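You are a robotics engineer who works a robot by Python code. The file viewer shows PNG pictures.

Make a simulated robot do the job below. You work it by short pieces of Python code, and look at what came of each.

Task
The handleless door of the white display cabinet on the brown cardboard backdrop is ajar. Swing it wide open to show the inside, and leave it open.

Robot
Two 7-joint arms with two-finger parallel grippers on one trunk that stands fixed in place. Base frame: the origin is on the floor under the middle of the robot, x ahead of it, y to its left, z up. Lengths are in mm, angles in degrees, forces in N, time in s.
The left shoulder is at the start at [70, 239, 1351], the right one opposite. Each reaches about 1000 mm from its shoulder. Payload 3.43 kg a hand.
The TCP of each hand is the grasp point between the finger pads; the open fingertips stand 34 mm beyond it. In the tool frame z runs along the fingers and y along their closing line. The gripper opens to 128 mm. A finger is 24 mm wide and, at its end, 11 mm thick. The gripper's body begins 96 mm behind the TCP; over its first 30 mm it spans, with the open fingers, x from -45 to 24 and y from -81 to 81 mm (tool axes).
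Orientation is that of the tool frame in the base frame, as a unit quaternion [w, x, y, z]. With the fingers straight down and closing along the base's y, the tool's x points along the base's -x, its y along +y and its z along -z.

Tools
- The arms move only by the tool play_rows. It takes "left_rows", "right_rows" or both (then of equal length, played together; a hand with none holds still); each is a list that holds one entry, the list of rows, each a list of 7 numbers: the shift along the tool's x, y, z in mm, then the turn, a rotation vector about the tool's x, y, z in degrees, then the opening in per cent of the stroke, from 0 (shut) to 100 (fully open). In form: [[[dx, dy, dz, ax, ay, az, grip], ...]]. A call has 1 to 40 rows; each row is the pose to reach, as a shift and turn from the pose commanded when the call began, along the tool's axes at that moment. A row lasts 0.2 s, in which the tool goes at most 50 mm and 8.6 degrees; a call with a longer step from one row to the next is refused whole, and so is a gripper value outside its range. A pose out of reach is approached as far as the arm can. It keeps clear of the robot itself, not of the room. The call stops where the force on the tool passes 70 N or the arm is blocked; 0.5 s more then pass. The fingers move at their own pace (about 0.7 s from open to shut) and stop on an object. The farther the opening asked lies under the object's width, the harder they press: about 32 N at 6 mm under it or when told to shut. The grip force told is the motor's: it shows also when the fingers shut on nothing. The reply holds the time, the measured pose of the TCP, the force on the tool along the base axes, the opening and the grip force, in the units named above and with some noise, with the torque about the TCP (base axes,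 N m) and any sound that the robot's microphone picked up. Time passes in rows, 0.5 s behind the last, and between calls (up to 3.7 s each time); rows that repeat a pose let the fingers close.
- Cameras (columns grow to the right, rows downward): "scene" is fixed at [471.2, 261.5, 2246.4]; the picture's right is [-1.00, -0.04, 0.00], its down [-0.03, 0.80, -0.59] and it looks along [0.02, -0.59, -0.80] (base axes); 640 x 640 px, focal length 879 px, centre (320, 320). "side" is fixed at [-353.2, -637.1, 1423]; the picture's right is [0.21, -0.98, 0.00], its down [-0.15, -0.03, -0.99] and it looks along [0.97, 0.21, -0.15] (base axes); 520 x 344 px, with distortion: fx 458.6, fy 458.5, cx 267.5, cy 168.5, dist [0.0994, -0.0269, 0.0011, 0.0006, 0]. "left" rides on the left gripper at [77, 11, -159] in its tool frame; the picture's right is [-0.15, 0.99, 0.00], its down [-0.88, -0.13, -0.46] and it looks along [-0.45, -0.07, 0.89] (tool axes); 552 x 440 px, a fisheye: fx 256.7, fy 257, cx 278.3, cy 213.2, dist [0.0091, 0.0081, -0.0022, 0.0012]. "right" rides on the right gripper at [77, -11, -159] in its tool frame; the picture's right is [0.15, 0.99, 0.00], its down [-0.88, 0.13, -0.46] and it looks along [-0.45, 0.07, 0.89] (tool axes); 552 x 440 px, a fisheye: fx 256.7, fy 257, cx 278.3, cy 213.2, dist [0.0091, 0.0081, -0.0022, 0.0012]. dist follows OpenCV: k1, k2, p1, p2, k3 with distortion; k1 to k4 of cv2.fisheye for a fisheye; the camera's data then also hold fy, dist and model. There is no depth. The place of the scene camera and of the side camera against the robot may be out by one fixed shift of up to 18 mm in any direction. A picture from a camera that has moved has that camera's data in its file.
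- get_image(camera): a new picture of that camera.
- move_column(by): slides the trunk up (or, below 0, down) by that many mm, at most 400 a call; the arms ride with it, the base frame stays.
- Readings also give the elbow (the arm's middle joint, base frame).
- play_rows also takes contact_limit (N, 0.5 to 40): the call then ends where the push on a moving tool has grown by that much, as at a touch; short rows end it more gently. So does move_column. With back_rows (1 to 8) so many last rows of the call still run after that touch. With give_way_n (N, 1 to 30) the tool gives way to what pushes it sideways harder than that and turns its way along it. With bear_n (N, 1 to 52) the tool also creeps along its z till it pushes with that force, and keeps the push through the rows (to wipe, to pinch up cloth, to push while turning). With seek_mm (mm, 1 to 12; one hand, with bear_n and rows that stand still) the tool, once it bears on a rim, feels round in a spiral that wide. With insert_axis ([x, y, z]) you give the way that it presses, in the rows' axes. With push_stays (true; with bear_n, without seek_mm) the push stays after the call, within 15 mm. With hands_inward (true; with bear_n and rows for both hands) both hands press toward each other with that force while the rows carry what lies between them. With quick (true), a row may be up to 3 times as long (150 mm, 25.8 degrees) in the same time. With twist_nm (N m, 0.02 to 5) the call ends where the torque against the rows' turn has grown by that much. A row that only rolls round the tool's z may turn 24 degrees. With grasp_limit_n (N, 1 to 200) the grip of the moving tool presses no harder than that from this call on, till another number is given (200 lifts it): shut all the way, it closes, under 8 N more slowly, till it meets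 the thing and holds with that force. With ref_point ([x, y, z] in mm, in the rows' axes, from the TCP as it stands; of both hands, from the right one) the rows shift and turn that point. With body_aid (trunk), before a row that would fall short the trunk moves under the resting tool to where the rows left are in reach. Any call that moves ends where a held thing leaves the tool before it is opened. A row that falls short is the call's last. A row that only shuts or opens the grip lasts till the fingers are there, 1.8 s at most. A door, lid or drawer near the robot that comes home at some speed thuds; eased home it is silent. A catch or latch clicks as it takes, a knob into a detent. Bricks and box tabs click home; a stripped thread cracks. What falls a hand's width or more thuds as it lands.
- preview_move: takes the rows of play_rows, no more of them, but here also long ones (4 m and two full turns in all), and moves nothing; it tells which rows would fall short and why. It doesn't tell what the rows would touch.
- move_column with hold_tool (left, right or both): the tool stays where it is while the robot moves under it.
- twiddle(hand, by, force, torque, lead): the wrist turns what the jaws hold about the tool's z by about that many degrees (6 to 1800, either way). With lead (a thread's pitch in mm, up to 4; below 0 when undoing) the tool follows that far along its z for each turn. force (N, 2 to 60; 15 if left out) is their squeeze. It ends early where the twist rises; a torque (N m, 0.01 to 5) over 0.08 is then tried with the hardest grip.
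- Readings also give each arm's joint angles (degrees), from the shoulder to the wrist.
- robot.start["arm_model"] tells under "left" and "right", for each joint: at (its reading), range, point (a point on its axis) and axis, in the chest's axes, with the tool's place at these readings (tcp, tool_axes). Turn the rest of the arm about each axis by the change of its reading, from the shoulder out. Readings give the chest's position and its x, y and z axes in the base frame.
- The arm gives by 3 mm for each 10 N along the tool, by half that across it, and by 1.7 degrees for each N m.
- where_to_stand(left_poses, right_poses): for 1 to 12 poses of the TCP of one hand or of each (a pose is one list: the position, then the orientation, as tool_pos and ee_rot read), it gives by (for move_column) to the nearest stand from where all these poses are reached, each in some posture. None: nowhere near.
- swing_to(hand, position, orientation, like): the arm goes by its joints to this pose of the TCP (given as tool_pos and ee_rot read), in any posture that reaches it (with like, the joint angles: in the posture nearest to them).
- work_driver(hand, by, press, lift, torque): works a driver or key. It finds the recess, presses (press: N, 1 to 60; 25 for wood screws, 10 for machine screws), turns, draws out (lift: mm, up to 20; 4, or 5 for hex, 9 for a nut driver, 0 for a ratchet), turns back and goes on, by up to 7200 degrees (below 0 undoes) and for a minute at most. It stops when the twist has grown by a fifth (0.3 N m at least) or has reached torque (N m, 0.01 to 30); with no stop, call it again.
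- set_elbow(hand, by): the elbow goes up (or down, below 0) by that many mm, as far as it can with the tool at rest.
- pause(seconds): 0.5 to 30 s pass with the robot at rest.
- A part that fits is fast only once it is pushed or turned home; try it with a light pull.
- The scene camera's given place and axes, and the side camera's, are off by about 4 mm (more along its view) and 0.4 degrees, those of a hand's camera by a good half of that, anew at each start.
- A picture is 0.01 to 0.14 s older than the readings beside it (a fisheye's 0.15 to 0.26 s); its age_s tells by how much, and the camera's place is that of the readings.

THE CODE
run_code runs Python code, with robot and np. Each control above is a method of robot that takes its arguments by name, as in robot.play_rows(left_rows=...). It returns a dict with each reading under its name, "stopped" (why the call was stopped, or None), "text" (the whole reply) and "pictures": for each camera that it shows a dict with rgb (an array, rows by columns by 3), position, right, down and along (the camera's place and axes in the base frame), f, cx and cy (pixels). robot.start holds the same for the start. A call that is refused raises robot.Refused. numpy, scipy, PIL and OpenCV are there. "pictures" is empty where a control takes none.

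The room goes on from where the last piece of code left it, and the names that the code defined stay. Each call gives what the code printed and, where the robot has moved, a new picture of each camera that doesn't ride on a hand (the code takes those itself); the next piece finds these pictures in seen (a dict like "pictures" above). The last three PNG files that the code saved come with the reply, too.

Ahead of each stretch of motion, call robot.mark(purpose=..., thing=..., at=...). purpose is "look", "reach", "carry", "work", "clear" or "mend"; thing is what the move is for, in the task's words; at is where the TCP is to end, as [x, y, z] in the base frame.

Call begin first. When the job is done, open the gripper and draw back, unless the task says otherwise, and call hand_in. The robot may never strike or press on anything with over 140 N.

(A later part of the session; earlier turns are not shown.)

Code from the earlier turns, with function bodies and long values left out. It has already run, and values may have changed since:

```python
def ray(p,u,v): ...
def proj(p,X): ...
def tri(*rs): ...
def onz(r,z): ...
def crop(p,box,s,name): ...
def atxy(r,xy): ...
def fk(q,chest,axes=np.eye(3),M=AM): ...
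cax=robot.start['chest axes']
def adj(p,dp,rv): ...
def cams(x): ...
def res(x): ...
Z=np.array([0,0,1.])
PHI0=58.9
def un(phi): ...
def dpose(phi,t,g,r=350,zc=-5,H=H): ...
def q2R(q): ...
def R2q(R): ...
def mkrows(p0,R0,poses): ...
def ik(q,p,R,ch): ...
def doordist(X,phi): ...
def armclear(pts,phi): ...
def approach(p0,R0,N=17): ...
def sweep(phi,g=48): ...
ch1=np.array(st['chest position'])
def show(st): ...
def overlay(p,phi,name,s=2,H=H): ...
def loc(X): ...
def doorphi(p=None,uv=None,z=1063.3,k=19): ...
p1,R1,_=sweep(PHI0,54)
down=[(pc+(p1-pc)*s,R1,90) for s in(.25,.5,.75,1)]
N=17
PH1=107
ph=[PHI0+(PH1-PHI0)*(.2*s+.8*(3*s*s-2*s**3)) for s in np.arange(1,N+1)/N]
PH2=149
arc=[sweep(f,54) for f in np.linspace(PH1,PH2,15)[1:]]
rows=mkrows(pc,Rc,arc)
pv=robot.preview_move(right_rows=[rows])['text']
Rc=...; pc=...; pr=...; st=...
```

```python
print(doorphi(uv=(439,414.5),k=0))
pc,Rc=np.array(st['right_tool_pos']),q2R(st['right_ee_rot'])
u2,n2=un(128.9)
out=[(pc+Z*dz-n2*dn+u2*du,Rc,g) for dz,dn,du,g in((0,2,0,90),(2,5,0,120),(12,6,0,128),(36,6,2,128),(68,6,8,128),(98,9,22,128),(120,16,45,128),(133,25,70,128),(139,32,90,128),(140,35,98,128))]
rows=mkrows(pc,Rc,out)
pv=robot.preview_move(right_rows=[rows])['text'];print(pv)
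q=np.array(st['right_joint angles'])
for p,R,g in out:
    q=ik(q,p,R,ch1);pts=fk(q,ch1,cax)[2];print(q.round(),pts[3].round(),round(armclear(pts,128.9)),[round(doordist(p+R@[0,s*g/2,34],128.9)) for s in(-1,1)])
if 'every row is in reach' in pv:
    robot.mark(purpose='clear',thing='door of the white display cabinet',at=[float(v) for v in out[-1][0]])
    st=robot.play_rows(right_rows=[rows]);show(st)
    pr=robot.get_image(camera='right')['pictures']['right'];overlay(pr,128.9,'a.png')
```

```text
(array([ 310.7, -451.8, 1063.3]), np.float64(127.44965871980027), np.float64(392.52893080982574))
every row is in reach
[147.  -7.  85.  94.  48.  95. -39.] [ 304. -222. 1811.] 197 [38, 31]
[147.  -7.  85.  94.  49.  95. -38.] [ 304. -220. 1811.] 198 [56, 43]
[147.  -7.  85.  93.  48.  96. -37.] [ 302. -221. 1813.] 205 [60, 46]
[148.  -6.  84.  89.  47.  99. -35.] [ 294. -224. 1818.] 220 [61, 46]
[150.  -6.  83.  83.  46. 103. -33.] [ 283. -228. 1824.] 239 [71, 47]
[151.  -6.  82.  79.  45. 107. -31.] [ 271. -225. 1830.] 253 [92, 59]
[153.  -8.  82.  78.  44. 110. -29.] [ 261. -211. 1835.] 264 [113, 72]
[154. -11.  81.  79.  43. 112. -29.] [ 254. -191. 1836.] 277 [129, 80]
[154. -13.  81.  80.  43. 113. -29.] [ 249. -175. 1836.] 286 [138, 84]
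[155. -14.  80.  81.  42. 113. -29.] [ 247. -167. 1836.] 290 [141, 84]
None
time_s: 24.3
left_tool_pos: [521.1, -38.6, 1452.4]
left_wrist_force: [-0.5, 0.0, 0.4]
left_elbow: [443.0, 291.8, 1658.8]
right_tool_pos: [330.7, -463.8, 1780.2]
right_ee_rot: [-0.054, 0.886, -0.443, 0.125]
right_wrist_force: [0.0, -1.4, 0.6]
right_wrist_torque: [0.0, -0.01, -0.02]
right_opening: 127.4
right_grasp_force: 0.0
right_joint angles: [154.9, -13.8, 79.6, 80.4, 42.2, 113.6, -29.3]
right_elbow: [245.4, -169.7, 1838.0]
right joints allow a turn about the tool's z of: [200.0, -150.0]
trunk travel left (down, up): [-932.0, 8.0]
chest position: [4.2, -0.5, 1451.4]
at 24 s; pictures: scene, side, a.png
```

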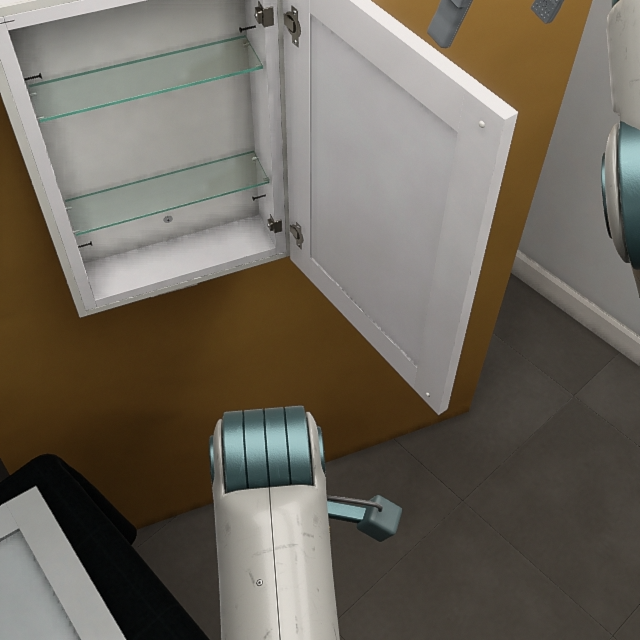

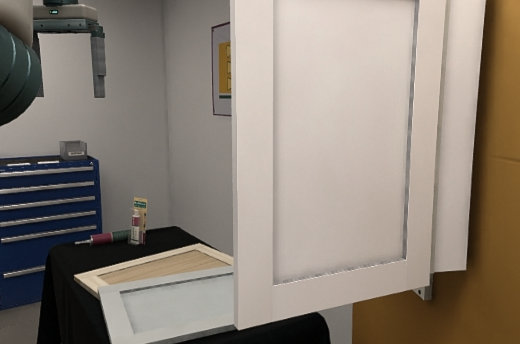

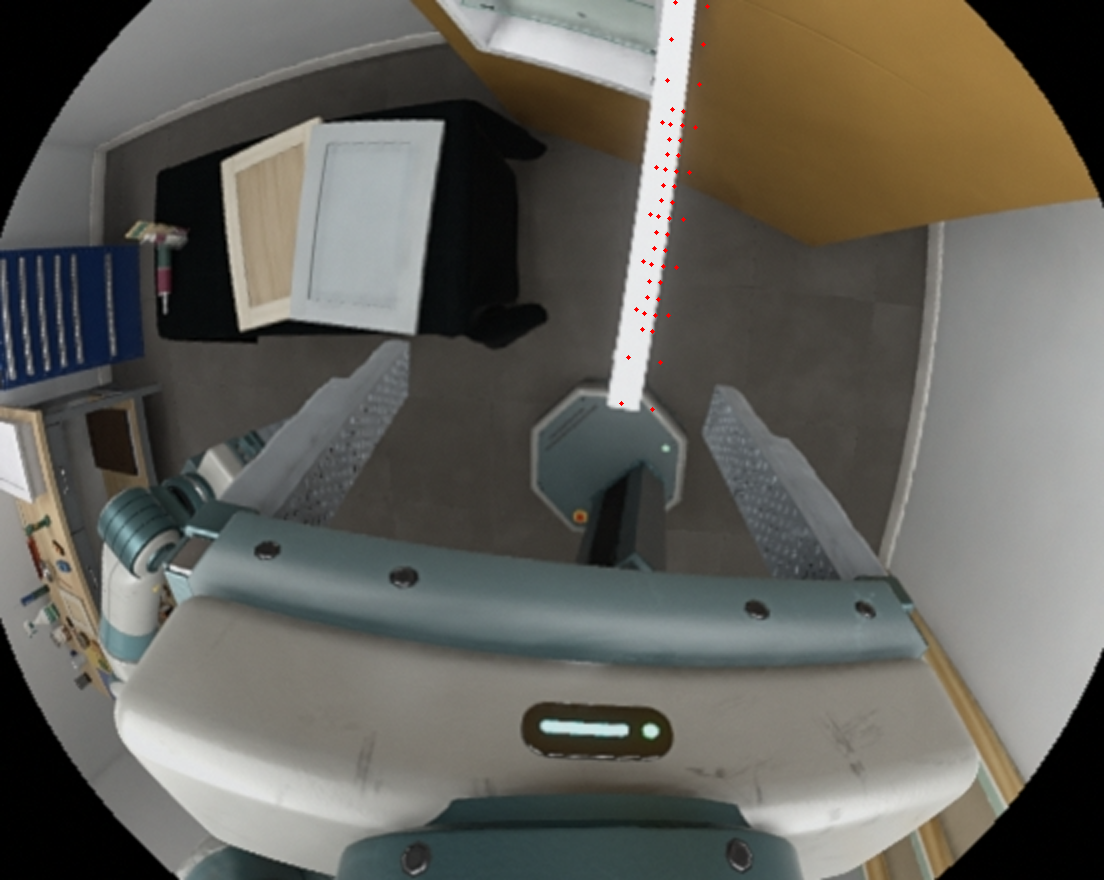

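Request:
hand_in()

```text
Handed in.
```

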